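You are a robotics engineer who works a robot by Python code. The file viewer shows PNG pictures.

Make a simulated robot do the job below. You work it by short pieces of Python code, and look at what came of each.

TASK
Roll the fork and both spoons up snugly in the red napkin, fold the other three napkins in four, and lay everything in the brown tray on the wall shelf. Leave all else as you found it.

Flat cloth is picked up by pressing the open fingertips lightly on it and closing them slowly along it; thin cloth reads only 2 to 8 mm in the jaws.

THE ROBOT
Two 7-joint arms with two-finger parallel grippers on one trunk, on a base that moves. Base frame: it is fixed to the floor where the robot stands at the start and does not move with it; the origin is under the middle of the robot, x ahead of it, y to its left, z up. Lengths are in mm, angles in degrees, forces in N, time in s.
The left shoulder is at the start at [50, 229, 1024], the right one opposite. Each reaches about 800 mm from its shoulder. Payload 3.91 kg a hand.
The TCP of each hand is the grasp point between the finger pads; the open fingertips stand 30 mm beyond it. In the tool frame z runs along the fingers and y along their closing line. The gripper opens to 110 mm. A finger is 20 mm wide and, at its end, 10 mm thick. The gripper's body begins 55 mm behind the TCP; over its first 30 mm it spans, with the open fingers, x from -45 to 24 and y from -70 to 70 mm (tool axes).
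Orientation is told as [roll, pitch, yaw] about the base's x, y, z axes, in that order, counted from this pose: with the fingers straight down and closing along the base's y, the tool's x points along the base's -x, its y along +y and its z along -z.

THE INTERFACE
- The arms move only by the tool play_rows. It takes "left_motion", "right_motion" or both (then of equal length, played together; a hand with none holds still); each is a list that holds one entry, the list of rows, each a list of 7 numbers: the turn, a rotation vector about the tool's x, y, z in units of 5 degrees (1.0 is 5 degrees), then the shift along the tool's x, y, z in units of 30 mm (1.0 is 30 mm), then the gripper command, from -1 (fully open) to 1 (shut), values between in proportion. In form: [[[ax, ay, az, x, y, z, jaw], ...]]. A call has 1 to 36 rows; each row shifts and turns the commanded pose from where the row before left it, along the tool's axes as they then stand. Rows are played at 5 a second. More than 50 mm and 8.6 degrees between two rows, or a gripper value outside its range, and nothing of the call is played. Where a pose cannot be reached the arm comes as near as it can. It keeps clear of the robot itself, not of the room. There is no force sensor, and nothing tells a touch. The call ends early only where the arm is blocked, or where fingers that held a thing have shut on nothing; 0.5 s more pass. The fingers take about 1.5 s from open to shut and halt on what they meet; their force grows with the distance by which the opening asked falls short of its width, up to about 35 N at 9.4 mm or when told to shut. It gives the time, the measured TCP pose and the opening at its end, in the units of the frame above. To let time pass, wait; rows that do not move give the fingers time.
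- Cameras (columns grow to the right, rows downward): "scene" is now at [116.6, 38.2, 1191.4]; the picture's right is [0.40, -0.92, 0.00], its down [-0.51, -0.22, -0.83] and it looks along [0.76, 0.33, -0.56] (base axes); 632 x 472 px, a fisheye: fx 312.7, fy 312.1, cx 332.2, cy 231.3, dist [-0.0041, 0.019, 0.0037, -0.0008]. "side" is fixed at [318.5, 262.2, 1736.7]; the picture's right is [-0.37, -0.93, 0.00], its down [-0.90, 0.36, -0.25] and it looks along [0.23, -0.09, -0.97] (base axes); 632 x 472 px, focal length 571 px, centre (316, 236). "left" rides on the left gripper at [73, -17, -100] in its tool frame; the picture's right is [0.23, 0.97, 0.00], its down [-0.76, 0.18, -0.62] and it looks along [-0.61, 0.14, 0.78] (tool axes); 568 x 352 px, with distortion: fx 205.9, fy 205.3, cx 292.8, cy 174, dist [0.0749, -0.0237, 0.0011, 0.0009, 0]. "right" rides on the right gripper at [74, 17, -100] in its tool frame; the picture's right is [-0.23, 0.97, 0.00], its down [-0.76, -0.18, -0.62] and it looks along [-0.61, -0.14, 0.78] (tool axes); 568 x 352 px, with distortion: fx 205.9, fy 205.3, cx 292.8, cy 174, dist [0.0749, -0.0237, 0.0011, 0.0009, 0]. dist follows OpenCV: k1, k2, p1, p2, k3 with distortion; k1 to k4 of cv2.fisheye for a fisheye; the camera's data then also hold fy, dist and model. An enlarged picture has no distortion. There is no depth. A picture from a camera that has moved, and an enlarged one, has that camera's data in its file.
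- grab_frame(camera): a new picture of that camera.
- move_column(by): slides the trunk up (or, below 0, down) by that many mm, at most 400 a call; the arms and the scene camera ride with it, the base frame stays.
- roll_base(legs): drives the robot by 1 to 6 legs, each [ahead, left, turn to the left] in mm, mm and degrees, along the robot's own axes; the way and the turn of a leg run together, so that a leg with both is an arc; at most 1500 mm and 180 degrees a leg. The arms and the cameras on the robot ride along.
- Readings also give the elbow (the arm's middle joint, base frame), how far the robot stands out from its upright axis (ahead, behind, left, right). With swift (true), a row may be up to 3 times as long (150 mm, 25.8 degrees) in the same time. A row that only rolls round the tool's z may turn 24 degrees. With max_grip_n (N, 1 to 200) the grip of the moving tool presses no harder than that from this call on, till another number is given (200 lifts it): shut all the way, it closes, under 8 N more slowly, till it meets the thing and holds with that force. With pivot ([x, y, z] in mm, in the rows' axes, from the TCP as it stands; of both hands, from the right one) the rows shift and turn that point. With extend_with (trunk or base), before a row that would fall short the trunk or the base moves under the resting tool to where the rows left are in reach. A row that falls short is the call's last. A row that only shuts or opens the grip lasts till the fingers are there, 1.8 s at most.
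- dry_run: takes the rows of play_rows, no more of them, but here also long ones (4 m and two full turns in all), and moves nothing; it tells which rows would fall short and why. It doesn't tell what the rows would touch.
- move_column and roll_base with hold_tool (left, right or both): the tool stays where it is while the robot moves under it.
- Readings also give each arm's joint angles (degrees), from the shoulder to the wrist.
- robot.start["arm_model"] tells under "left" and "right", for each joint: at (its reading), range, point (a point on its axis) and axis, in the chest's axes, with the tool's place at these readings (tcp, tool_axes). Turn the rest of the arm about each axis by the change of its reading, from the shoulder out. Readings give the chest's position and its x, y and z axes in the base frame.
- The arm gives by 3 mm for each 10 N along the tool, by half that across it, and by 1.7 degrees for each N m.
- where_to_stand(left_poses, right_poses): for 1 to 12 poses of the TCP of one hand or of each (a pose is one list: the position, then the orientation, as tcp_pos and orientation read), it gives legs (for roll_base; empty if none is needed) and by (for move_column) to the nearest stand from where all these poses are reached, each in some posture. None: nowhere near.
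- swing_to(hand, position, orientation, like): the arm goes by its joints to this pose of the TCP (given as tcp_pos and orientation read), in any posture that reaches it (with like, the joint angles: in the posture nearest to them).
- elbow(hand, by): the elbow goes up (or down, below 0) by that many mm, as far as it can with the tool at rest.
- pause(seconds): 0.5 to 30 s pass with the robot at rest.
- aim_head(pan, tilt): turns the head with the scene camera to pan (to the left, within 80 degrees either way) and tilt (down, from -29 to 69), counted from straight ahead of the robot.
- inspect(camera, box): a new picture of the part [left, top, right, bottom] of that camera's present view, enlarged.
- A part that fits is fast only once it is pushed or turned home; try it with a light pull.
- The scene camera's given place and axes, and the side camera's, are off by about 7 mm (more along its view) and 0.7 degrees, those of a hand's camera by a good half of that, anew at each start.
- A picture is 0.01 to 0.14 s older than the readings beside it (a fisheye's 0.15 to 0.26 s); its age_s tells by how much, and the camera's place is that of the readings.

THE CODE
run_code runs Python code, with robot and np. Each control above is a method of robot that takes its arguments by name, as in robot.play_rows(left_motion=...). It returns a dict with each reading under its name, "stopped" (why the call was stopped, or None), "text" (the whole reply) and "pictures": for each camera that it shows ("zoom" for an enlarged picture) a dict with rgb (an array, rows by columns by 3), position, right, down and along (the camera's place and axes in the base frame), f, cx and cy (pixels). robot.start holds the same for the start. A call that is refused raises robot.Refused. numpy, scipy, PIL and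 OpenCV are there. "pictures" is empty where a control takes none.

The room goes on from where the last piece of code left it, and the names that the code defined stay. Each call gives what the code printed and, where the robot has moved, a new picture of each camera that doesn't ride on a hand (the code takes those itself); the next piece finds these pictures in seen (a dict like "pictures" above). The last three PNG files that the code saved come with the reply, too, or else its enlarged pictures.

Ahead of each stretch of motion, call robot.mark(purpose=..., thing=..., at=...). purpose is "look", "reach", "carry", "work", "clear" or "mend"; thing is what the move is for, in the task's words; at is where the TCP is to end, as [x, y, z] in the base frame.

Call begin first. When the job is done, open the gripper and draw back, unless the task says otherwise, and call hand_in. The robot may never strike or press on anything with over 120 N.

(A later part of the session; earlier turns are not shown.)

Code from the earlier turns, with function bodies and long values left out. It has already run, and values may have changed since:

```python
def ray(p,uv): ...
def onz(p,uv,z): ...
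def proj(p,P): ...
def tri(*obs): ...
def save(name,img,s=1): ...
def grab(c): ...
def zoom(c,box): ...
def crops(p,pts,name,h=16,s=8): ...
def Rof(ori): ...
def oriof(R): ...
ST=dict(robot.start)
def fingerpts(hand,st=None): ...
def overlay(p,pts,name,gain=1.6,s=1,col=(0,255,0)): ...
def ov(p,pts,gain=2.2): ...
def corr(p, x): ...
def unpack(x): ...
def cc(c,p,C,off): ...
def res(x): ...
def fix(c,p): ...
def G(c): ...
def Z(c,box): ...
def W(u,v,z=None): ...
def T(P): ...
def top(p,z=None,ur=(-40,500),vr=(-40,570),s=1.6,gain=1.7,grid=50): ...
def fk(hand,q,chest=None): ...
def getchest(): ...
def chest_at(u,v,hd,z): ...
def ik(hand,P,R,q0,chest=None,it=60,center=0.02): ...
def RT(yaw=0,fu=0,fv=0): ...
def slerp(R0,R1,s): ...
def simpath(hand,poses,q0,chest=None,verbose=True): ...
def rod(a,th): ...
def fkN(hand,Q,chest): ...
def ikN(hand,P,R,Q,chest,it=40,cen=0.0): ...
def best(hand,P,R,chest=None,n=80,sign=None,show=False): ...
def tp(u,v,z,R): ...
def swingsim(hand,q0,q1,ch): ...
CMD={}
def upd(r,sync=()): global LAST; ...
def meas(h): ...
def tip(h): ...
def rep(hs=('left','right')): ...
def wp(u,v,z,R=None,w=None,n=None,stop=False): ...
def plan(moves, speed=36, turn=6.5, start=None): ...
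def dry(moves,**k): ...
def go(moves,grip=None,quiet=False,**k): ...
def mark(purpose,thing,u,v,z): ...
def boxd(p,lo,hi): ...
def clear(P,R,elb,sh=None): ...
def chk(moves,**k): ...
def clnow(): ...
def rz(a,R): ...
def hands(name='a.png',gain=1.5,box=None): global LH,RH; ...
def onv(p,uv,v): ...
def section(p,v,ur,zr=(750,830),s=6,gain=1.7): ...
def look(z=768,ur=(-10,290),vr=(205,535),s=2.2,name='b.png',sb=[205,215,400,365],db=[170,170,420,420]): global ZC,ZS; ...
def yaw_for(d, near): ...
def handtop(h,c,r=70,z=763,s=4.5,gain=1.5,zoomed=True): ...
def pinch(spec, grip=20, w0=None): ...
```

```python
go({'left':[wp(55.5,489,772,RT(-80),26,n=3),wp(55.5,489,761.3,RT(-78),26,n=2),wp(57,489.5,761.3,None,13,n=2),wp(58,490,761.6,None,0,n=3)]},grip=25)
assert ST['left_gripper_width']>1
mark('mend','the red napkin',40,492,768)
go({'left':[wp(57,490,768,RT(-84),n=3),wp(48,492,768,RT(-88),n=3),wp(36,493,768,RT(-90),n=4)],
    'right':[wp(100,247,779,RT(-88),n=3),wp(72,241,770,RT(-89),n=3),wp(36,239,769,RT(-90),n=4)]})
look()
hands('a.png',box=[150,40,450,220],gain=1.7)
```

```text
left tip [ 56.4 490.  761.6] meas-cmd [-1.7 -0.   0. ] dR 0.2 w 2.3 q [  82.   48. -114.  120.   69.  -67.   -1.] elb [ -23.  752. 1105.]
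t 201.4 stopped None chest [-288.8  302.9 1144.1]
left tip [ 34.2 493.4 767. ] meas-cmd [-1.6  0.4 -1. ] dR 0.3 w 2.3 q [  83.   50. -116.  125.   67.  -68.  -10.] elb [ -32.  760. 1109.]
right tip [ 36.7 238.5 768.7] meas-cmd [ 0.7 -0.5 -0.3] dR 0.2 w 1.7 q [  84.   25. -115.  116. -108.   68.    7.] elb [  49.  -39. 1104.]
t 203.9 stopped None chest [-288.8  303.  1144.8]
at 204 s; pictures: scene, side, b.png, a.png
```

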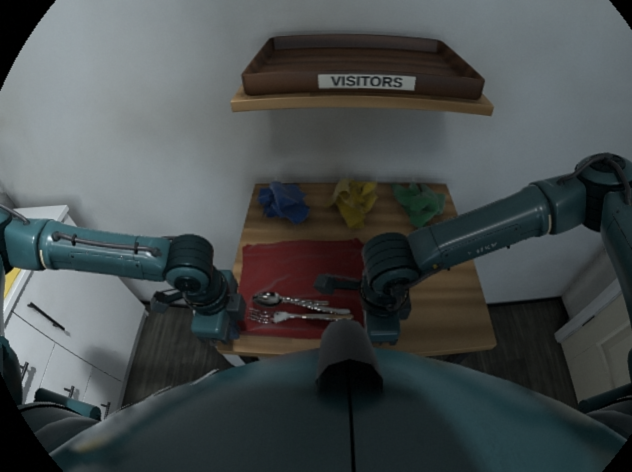

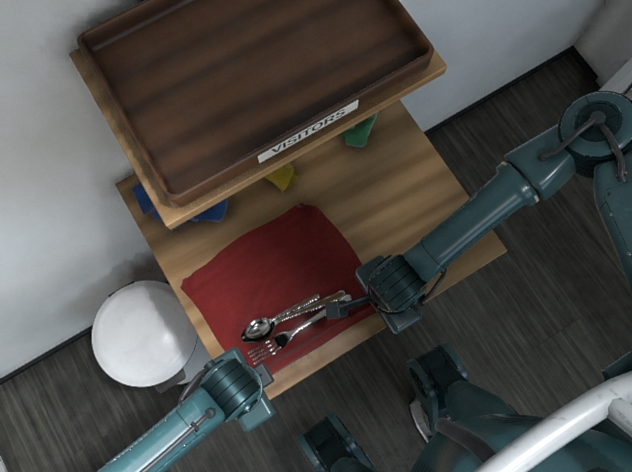

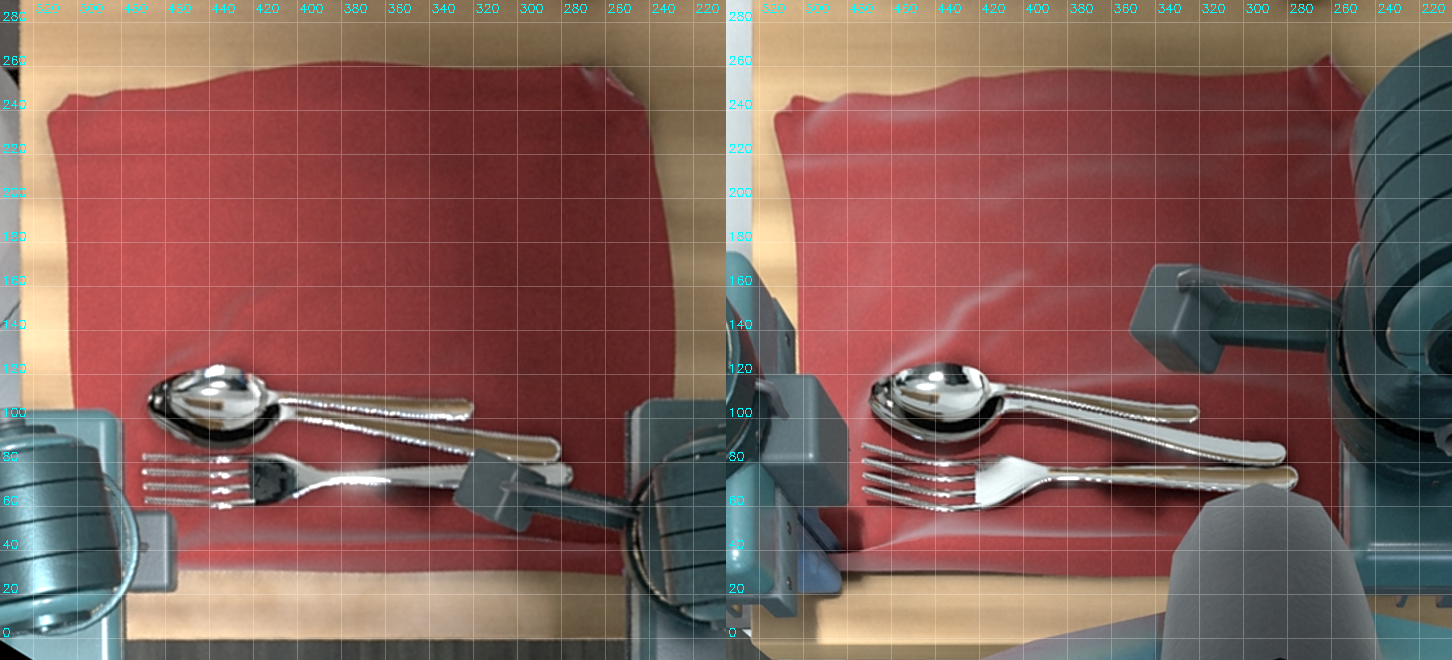

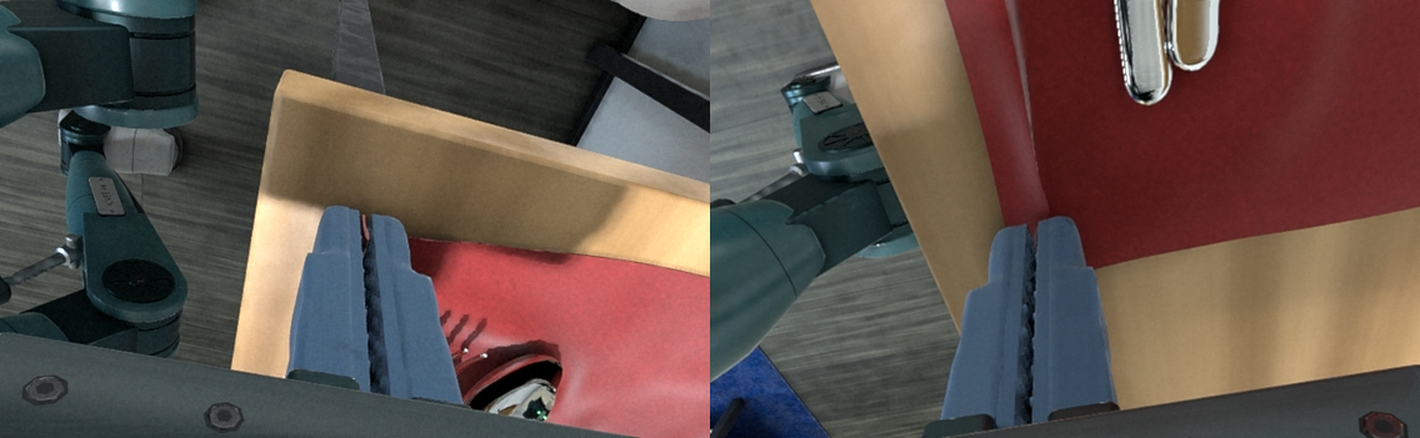

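```python
mark('work','the red napkin',130,494,812)
mv={'left':[wp(48,494,797,n=3),wp(74,494,815,RT(-90,3),n=3),wp(104,494,822,RT(-90,2),n=3),wp(134,494,815,RT(-90,-3),n=3)],
    'right':[wp(47,239,797,n=3),wp(72,239,815,RT(-90,3),n=3),wp(102,239,822,RT(-90,2),n=3),wp(131,239,815,RT(-90,-3),n=3)]}
chk(mv);go(mv)
look()
hands('a.png',box=[150,40,450,220],gain=1.7)
```

```text
left min shelf clearance 53 at row 11 of 12 end 53 margin 19 err 0.0 q [  88.   44. -108.  105.   86.  -73.  -29.] elb [  -5.  736. 1131.]
right min shelf clearance 47 at row 11 of 12 end 47 margin 27 err 0.0 q [  88.   24. -107.   98.  -92.   73.  -15.] elb [  53.  -33. 1128.]
12 rows; every row is in reach
left tip [132.6 493.9 814.8] meas-cmd [-1.3  0.1 -0.2] dR 0.3 w 2.3 q [  88.   44. -108.  105.   86.  -73.  -29.] elb [  -5.  737. 1132.]
right tip [130.9 238.7 814.6] meas-cmd [-0.  -0.4 -0.4] dR 0.3 w 1.7 q [  88.   24. -107.   98.  -92.   73.  -16.] elb [  53.  -33. 1127.]
t 206.6 stopped None chest [-288.5  303.2 1145.5]
at 207 s; pictures: scene, side, b.png, a.png
```

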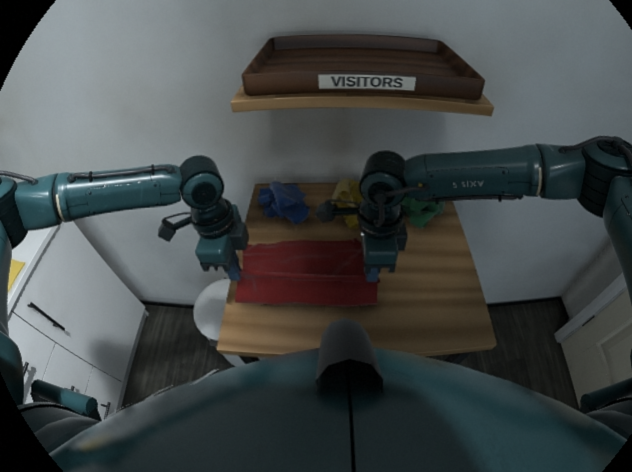

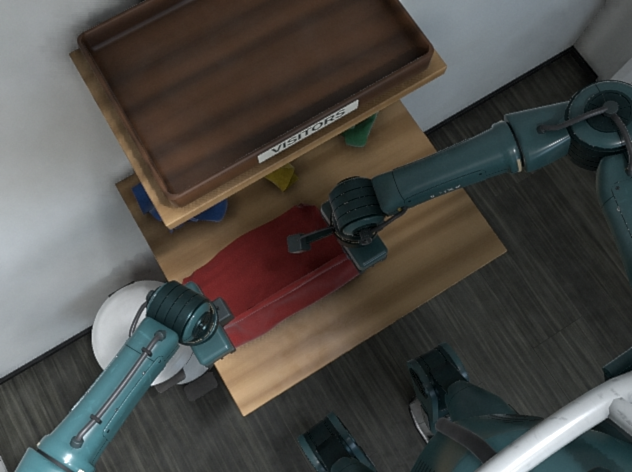

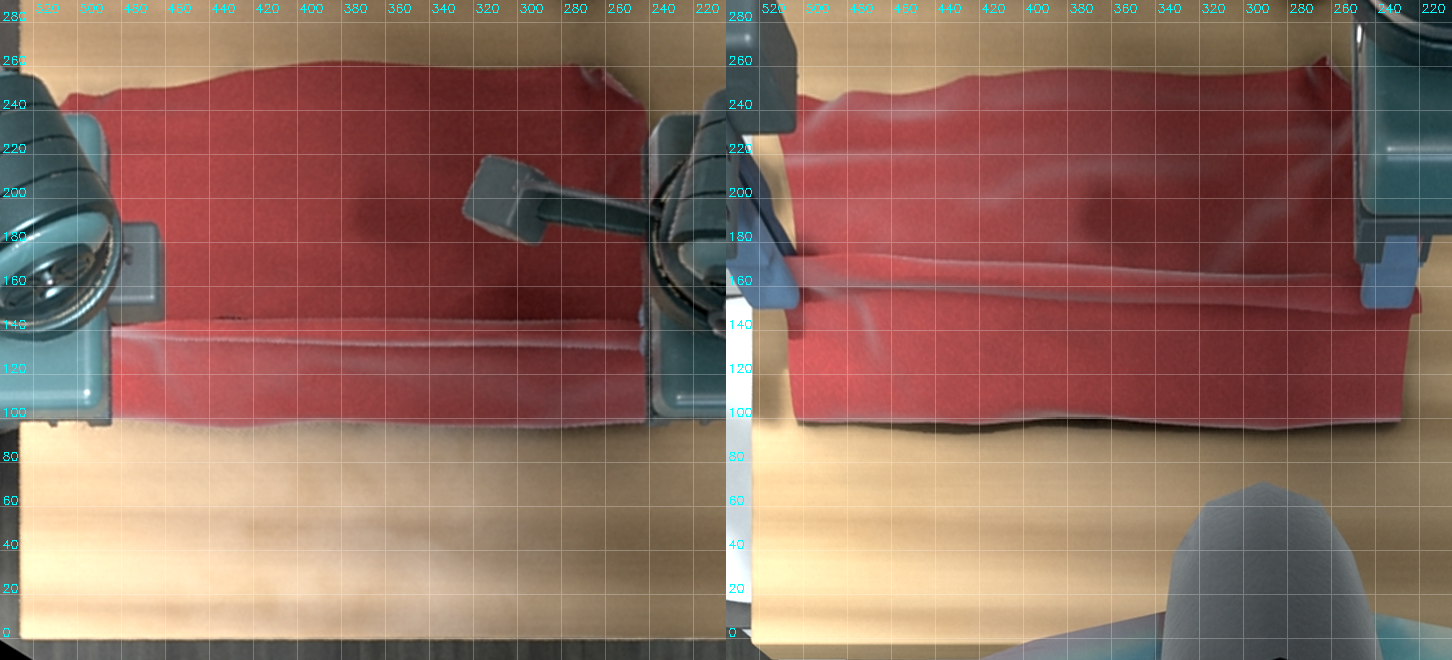

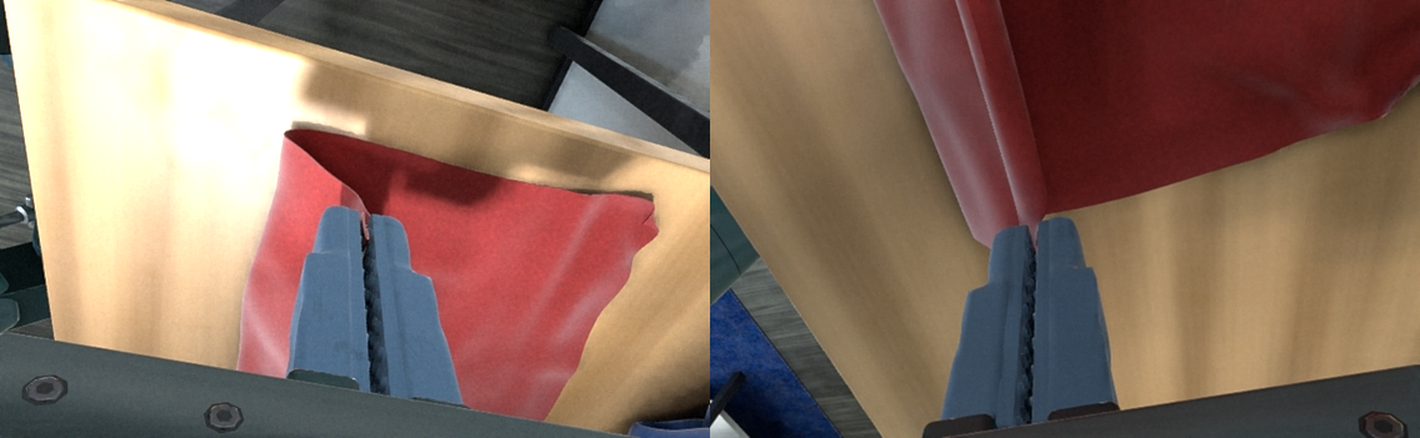

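```python
import inspect as _i
rep()
look()
hands('h.png')
```

```text
left tip [132.6 493.9 814.8] meas-cmd [-1.3  0.1 -0.2] dR 0.3 w 2.3 q [  88.   44. -108.  105.   86.  -73.  -29.] elb [  -5.  737. 1132.]
right tip [130.9 238.7 814.6] meas-cmd [-0.  -0.4 -0.4] dR 0.3 w 1.7 q [  88.   24. -107.   98.  -92.   73.  -16.] elb [  53.  -33. 1127.]
t 206.6 stopped None chest [-288.5  303.2 1145.5]
at 207 s; pictures: b.png, h.png
```

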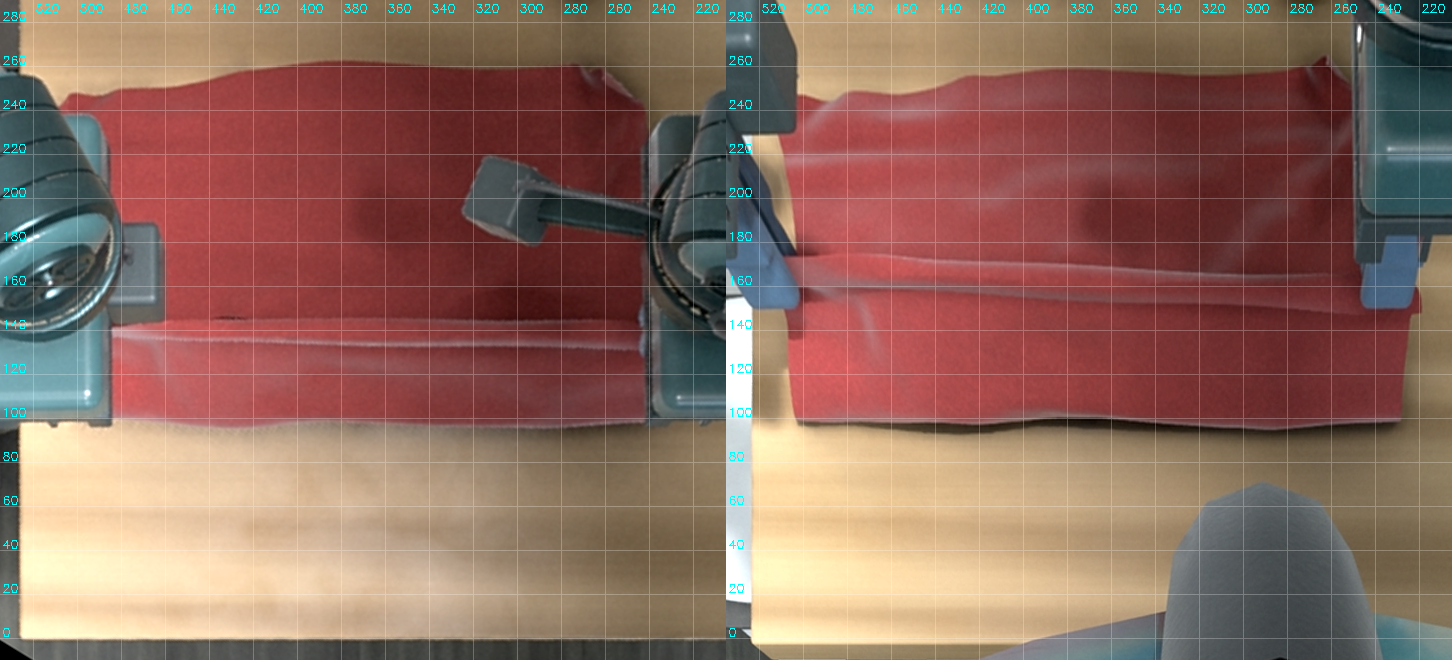

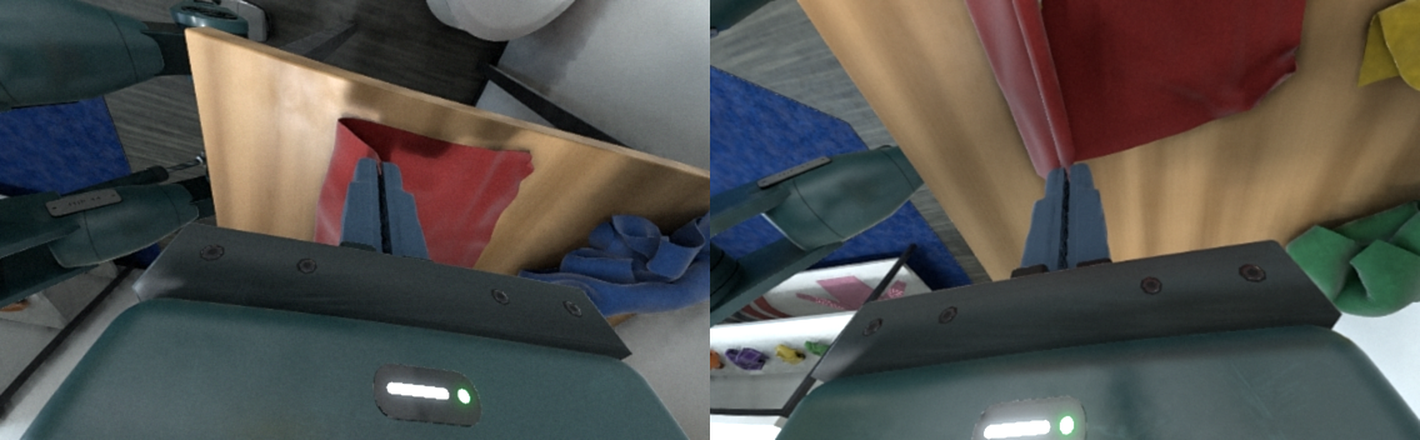

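```python
mark('work','red napkin',172,494,775)
L=[wp(152,494,804,RT(-90,-13),None,2),wp(166,494,790,RT(-90,-23),None,2),wp(173,494,775,RT(-90,-30),None,2,True)]
Rr=[wp(149,239,803,RT(-90,-13),None,2),wp(163,239,789,RT(-90,-23),None,2),wp(170,239,775,RT(-90,-30),None,2,True)]
mv={'left':L,'right':Rr}
print(chk(mv))
print(CMD)
```

```text
left min shelf clearance 43 at row 1 of 6 end 87 margin 23 err 0.0 q [  79.   23. -107.   58.  109.  -92.  -58.] elb [  46.  637. 1083.]
right min shelf clearance 33 at row 2 of 6 end 50 margin 23 err 0.0 q [  77.    7. -104.   49.  -70.   92.  -49.] elb [  63.   59. 1069.]
6 rows; every row is in reach
{'stopped': None, 'text': 'every row is in reach', 'every row is in reach': '', 'pictures': {}}
{'left': [array([452. , 379.7, 845. ]), array([[-0.2,  1. , -0.1],
       [ 1. ,  0.2, -0. ],
       [ 0. , -0.1, -1. ]]), 0.0], 'right': [array([493.4, 128.1, 845. ]), array([[-0.2,  1. , -0.1],
       [ 1. ,  0.2, -0. ],
       [ 0. , -0.1, -1. ]]), 0.0]}
at 207 s; pictures: scene, side
```

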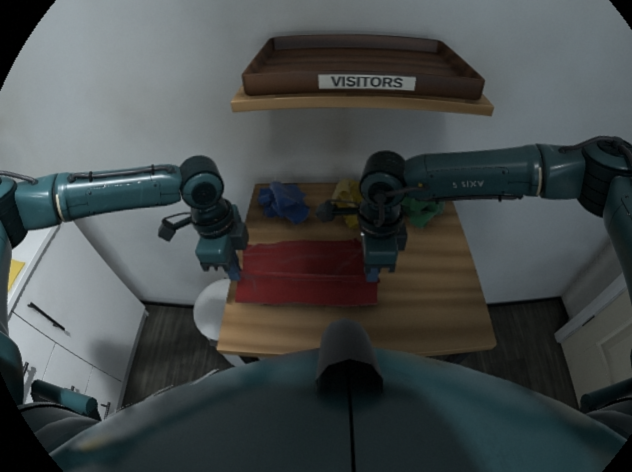

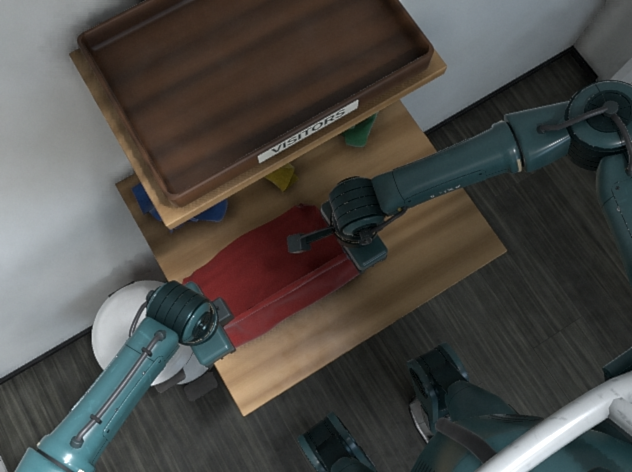

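```python
go(mv,grip=25)
look()
hands('h.png')
```

```text
left tip [171.  494.1 774.3] meas-cmd [-2.   0.2 -0.7] dR 0.2 w 2.3 q [  78.   23. -106.   58.  109.  -92.  -58.] elb [  45.  638. 1083.]
right tip [170.6 239.5 774.8] meas-cmd [ 0.7  0.4 -0.2] dR 0.2 w 1.7 q [  76.    6. -103.   48.  -70.   92.  -50.] elb [  62.   59. 1068.]
t 208.3 stopped None chest [-288.8  303.4 1146.7]
at 208 s; pictures: scene, side, b.png, h.png
```

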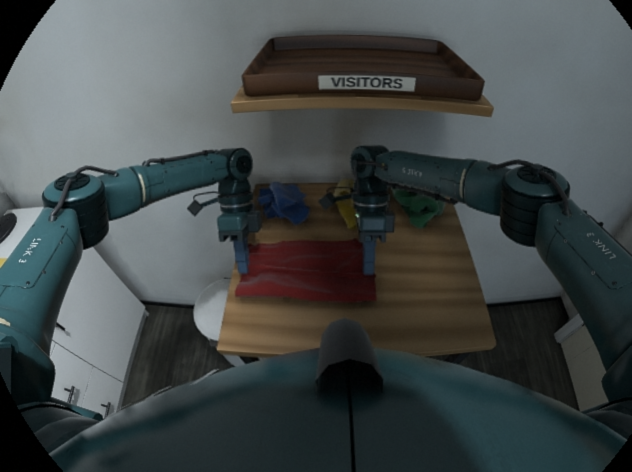

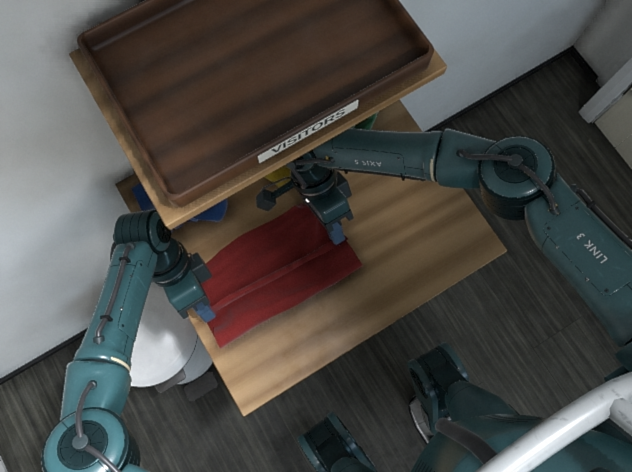

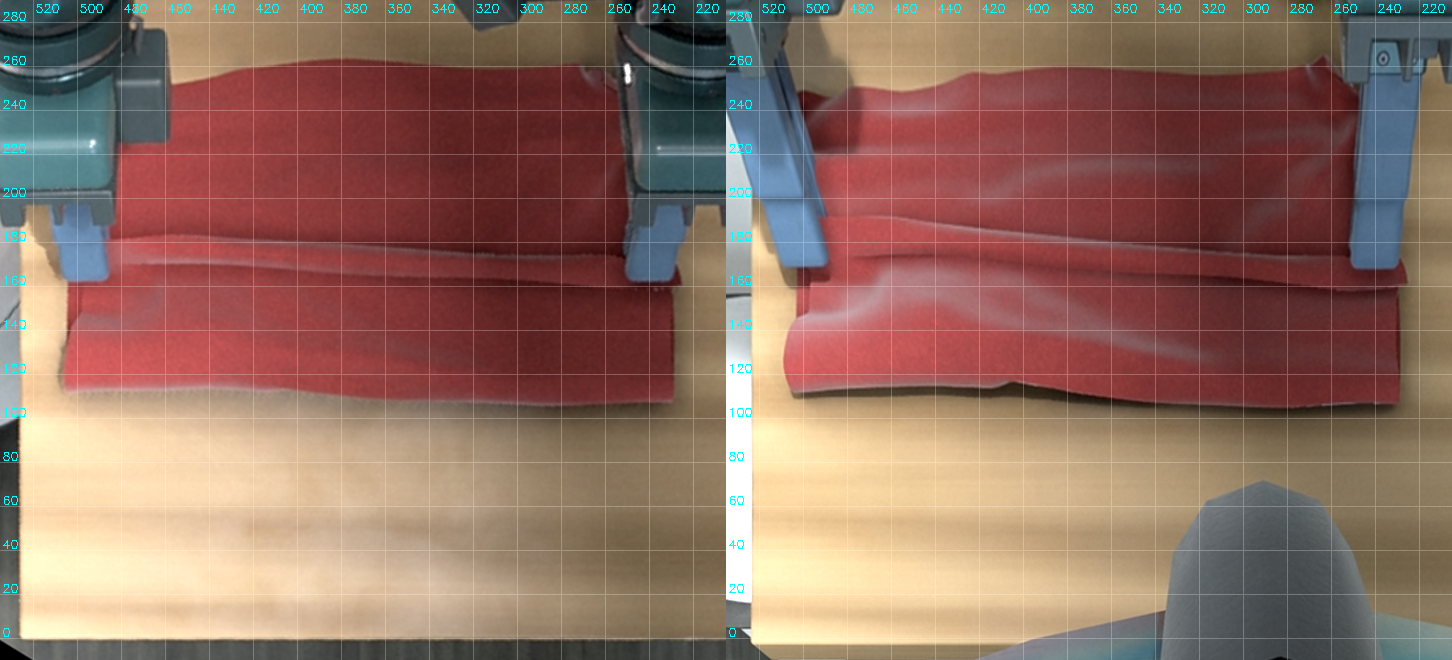

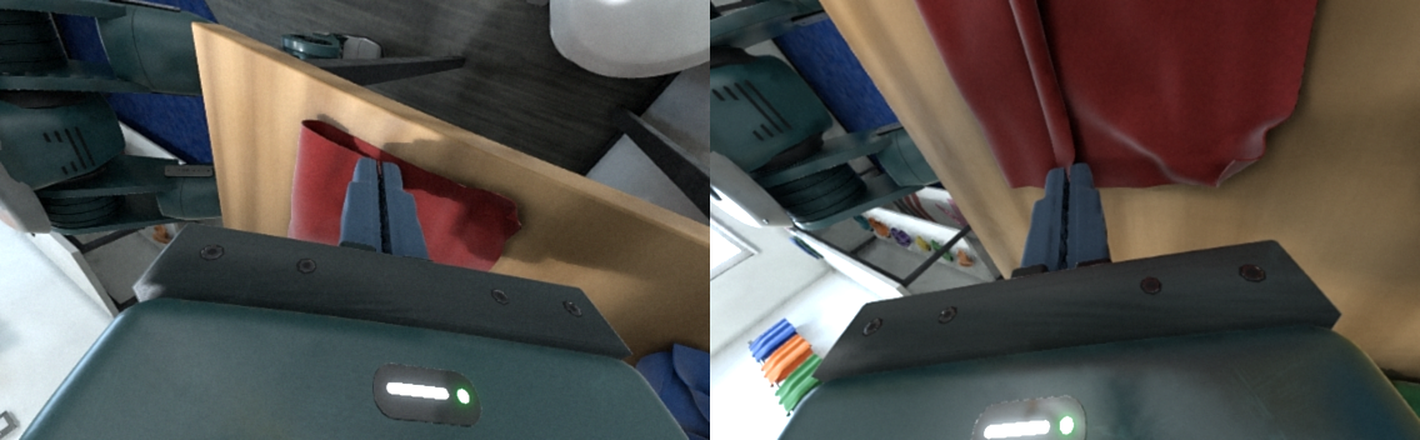

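```python
a=handtop('left',(235,490),r=60,z=763,s=5)
b=handtop('right',(235,255),r=60,z=763,s=5)
print(type(a),getattr(a,'shape',None))
save('a.png',np.hstack([a,b]))
zl=Z('left',[330,110,470,230]); zr=Z('right',[340,60,500,190])
import cv2
def gi(p,g=1.6): return np.clip(p['rgb'].astype(float)*g,0,255).astype(np.uint8)
A=gi(zl);B=gi(zr)
hh=min(A.shape[0],B.shape[0])
save('c.png',np.hstack([A[:hh],B[:hh]]))
print(A.shape,B.shape)
```

```text
<class 'numpy.ndarray'> (600, 600, 3)
(351, 568, 3) (351, 568, 3)
at 208 s; pictures: a.png, c.png
```

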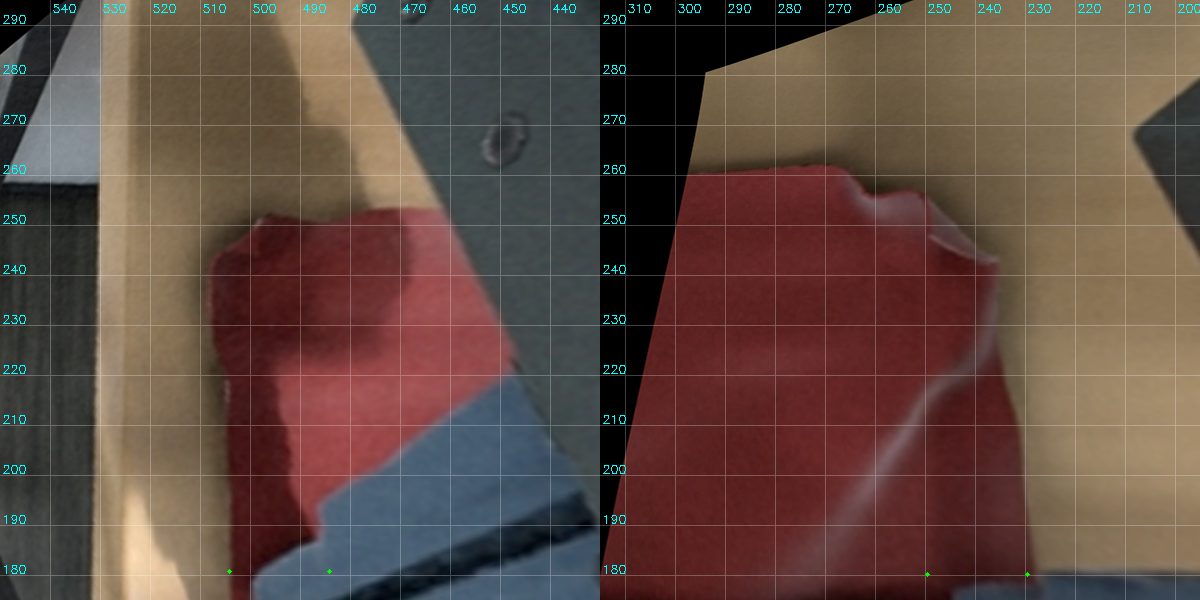

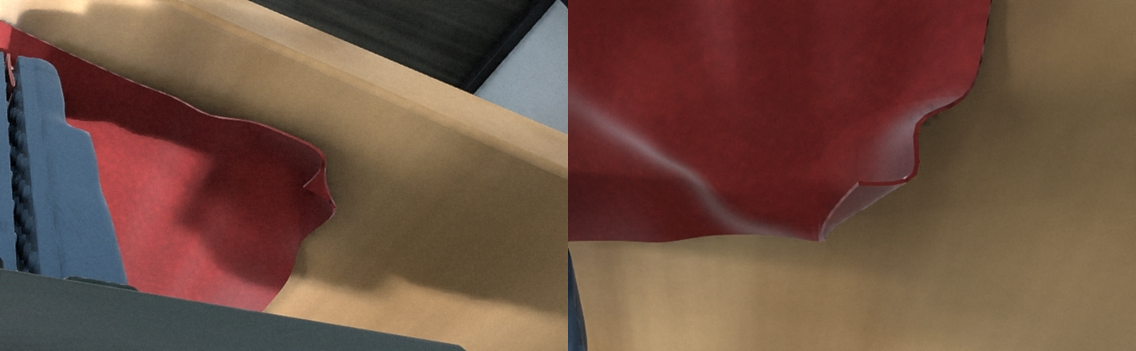

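```python
mark('reach','red napkin',236,491,775)
L=[wp(178,494,775,RT(-90,-30),16,3),wp(192,494,793,RT(-86,-24),20,2),wp(222,492,796,RT(-62,-8),26,4),wp(236,491,776,RT(-45,0),26,3,True)]
Rr=[wp(175,239,775,RT(-90,-30),16,3),wp(190,241,793,RT(-94,-24),20,2),wp(224,253,798,RT(-118,-8),26,4),wp(240,259,782,RT(-135,0),26,3,True)]
mv={'left':L,'right':Rr}
r=chk(mv)
```

```text
left min shelf clearance 46 at row 8 of 12 end 62 margin 23 err 0.0 q [  85.   31. -111.   78.   91.  -66.    2.] elb [  33.  678. 1116.]
right min shelf clearance 13 at row 8 of 12 end 26 margin 22 err 0.0 q [  84.   11. -110.   66.  -87.   69.   11.] elb [  68.   37. 1110.]
12 rows; every row is in reach
at 208 s; pictures: scene, side
```

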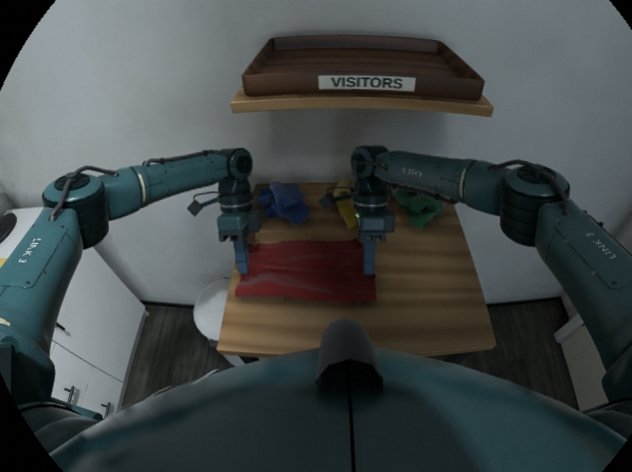

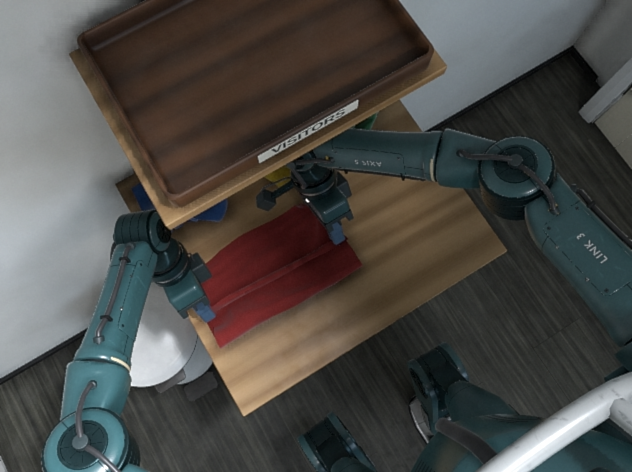

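```python
L=[wp(178,494,775,RT(-90,-30),16,3),wp(192,494,792,RT(-86,-24),20,2),wp(222,492,790,RT(-62,-8),26,4),wp(236,491,776,RT(-45,0),26,3,True)]
Rr=[wp(175,239,775,RT(-90,-30),16,3),wp(190,241,791,RT(-94,-24),20,2),wp(224,253,788,RT(-118,-8),26,4),wp(240,259,782,RT(-135,0),26,3,True)]
mv={'left':L,'right':Rr}
go(mv)
look()
a=handtop('left',(235,490),r=60,z=763,s=5)
b=handtop('right',(235,255),r=60,z=763,s=5)
save('a.png',np.hstack([a,b]))
hands('h.png')
```

```text
left tip [234.2 490.3 775.4] meas-cmd [-1.8 -0.6 -0.6] dR 0.2 w 25.5 q [  85.   31. -111.   78.   91.  -66.    2.] elb [  33.  679. 1116.]
right tip [240.9 258.7 782. ] meas-cmd [ 1.  -0.4 -0. ] dR 0.3 w 26.1 q [  85.   10. -110.   66.  -86.   68.   11.] elb [  68.   37. 1111.]
t 211.2 stopped None chest [-288.8  303.4 1145.3]
at 211 s; pictures: scene, side, b.png, a.png, h.png
```

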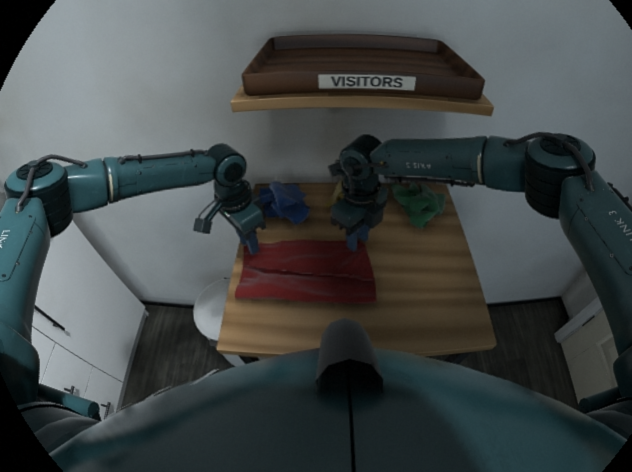

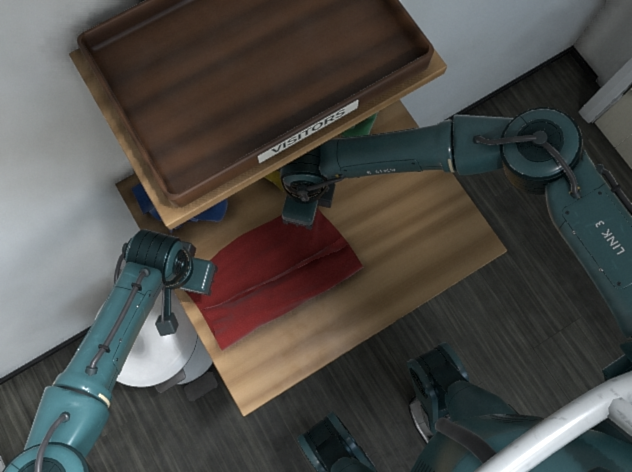

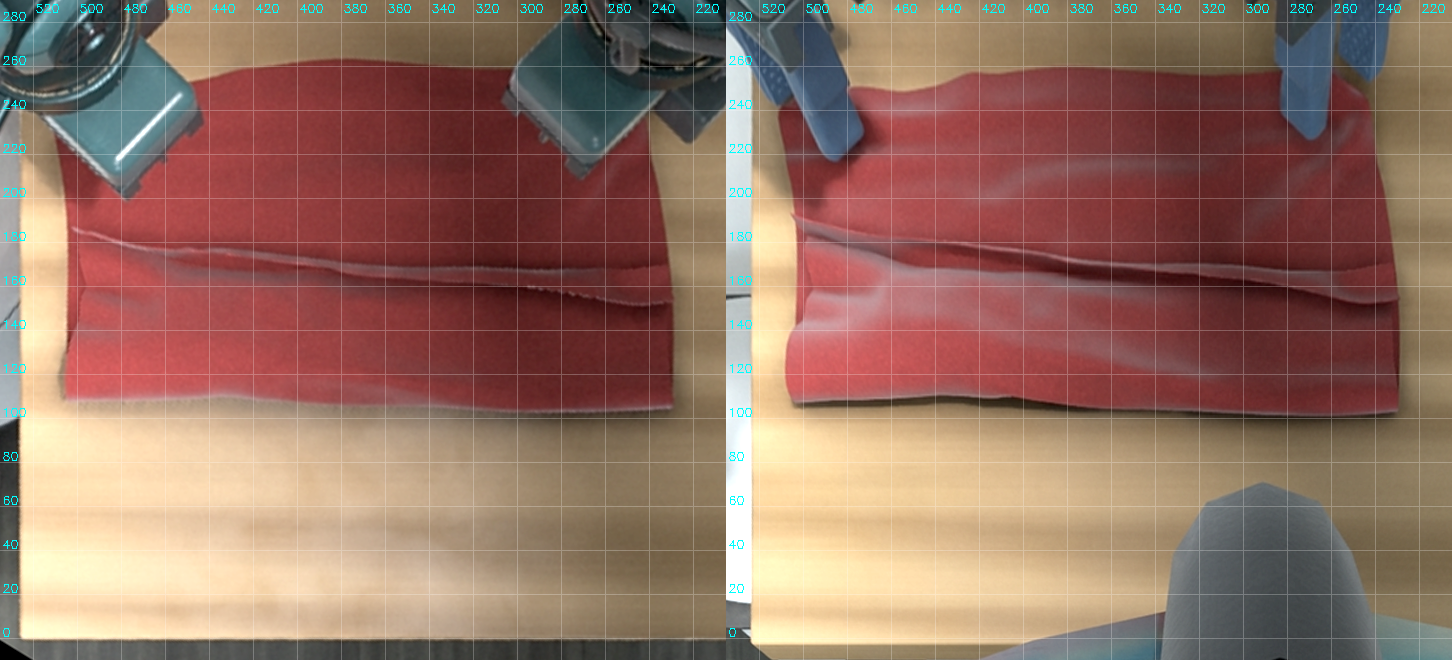

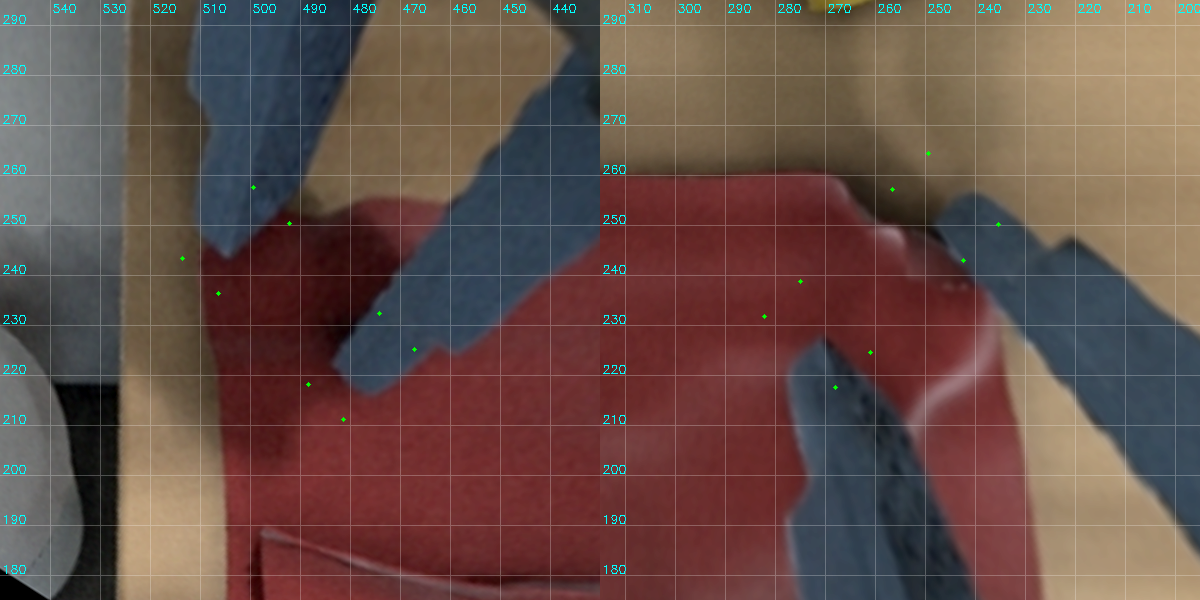

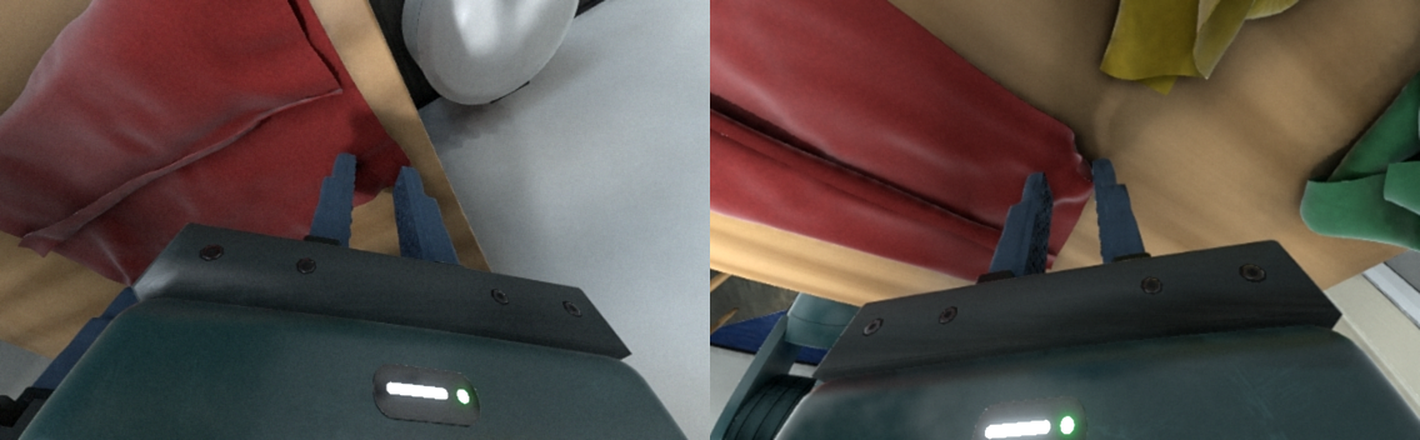

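```python
mark('reach','red napkin',234,489,760.3)
RL=RT(-45,0);RR=RT(-135,0)
L=[wp(236.5,491,766,RL,26,2),wp(236.5,491,760.3,RL,26,2,True),wp(235,489.5,760.3,RL,13,3),wp(234,488.5,760.3,RL,0,3,True)]
Rr=[wp(238,260.5,768,RR,26,2),wp(238,260.5,761.6,RR,26,2,True),wp(237,261.5,761.6,RR,13,3),wp(236,262.5,761.6,RR,0,3,True)]
go({'left':L,'right':Rr},grip=22)
look()
hands('h.png')
```

```text
left tip [233.3 487.8 762.3] meas-cmd [-0.7 -0.7  2. ] dR 0.1 w 2.0 q [  85.   30. -113.   77.   91.  -64.    2.] elb [  35.  672. 1112.]
right tip [236.9 262.3 763.8] meas-cmd [ 0.8 -0.2  2.2] dR 0.2 w 2.0 q [  83.   10. -111.   65.  -87.   67.   12.] elb [  68.   42. 1100.]
t 220.4 stopped None chest [-289.4  303.2 1145.3]
at 220 s; pictures: scene, side, b.png, h.png
```

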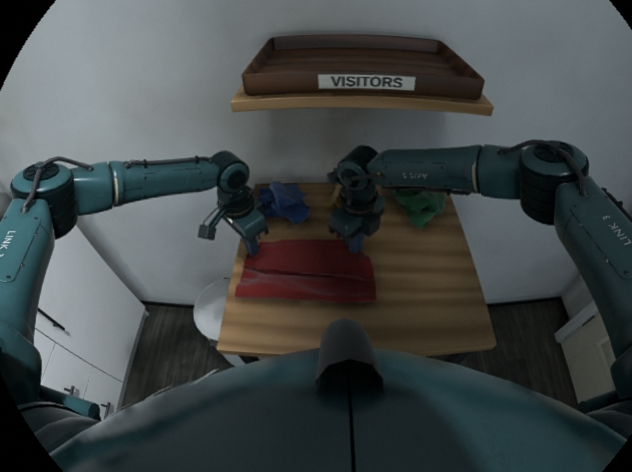

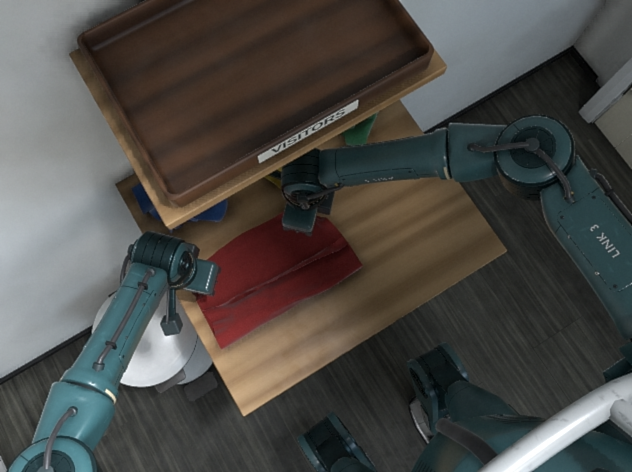

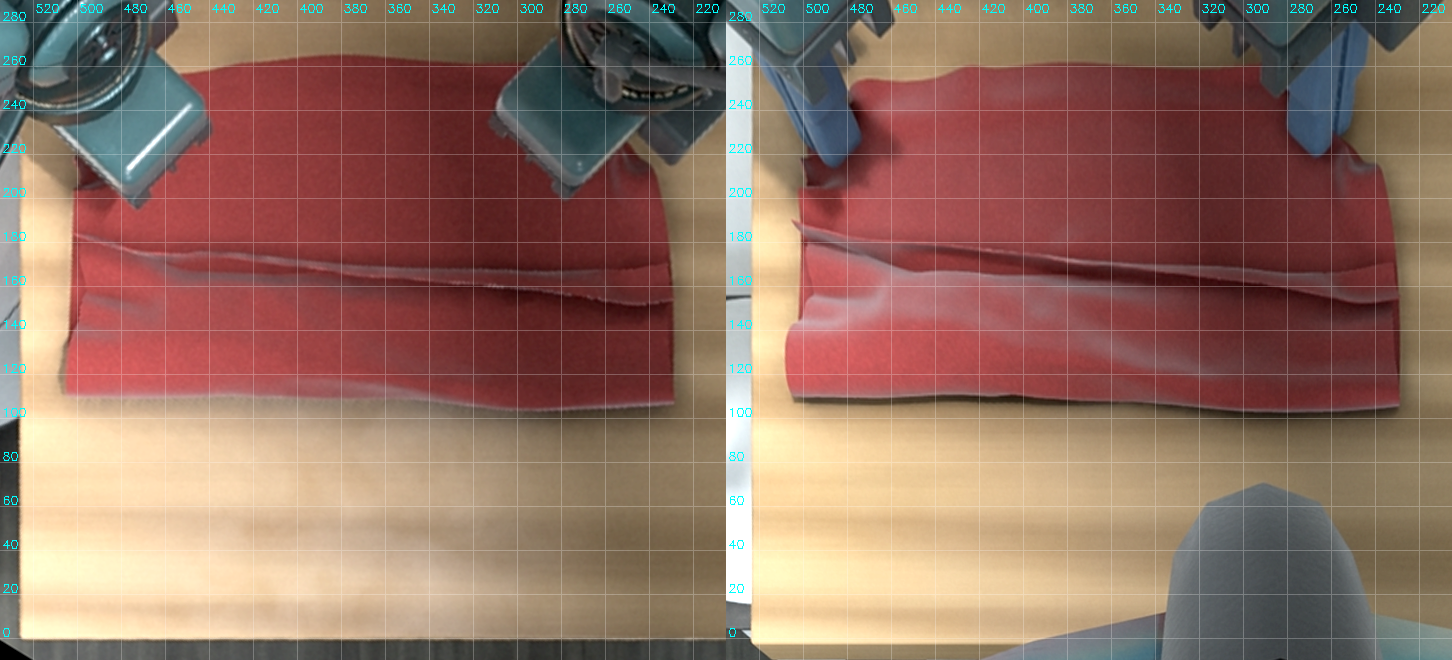

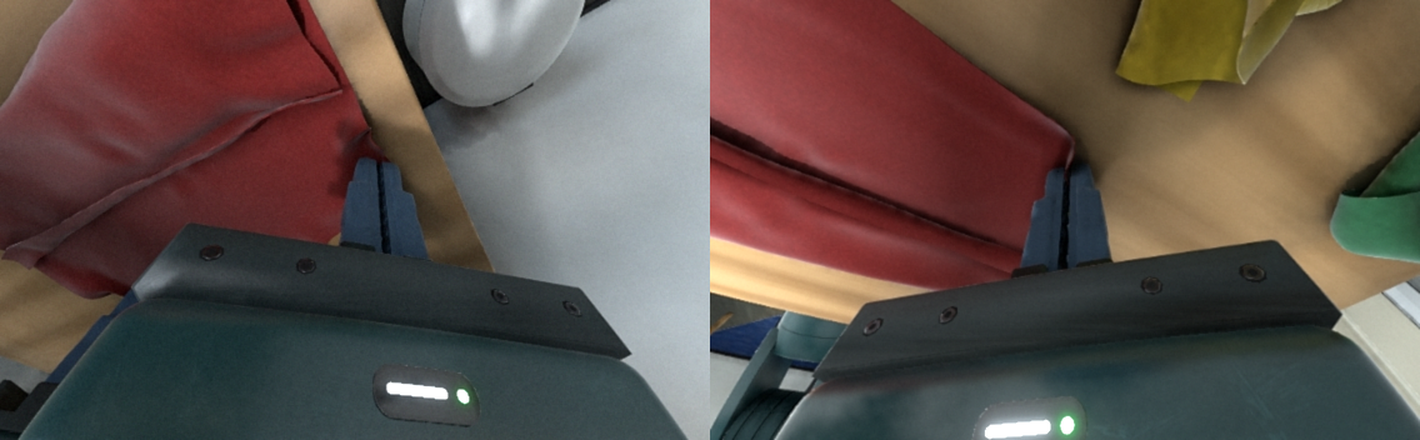

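```python
mark('work','red napkin',160,483,838)
L=[wp(231,487,786,RT(-38,6),None,2),wp(213,485,814,RT(-25,14),None,2),wp(187,483,832,RT(-12,19),None,2),wp(160,482.5,838,RT(0,20),None,2,True)]
Rr=[wp(232,264,790,RT(-142,6),None,2),wp(212,266,820,RT(-155,14),None,2),wp(183,268,840,RT(-168,19),None,2),wp(154,268.5,846,RT(-180,20),None,2,True)]
mv={'left':L,'right':Rr}
r=chk(mv)
```

```text
left min shelf clearance 44 at row 2 of 8 end 93 margin 25 err 0.0 q [  92.   47. -113.  119.   60.  -66.   81.] elb [ -16.  747. 1146.]
right min shelf clearance 30 at row 1 of 8 end 85 margin 33 err 0.0 q [  95.   19. -113.  110. -114.   70.   98.] elb [  60.  -10. 1164.]
8 rows; every row is in reach
at 220 s; pictures: scene, side
```

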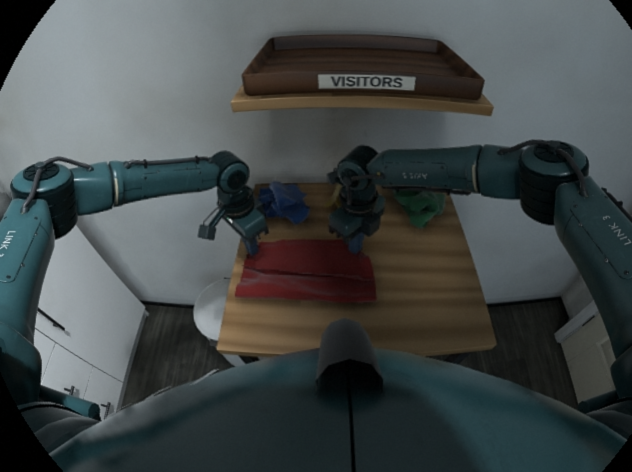

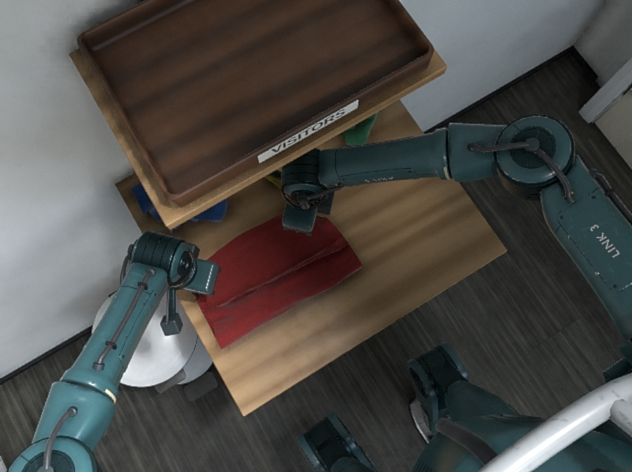

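```python
go(mv,grip=25)
look()
hands('h.png')
save('a.png',gi(Z('scene',[215,215,400,320]),1.8),2)
```

```text
left tip [158.3 482.3 837.6] meas-cmd [-1.7 -0.3 -0.4] dR 0.2 w 2.0 q [  92.   47. -113.  119.   59.  -66.   82.] elb [ -15.  747. 1147.]
right tip [154.6 267.7 845.3] meas-cmd [ 0.6 -0.8 -0.7] dR 0.2 w 2.0 q [  95.   19. -114.  110. -114.   69.   98.] elb [  61.  -10. 1166.]
t 222.5 stopped None chest [-288.7  302.9 1147.8]
at 223 s; pictures: scene, side, b.png, h.png, a.png
```

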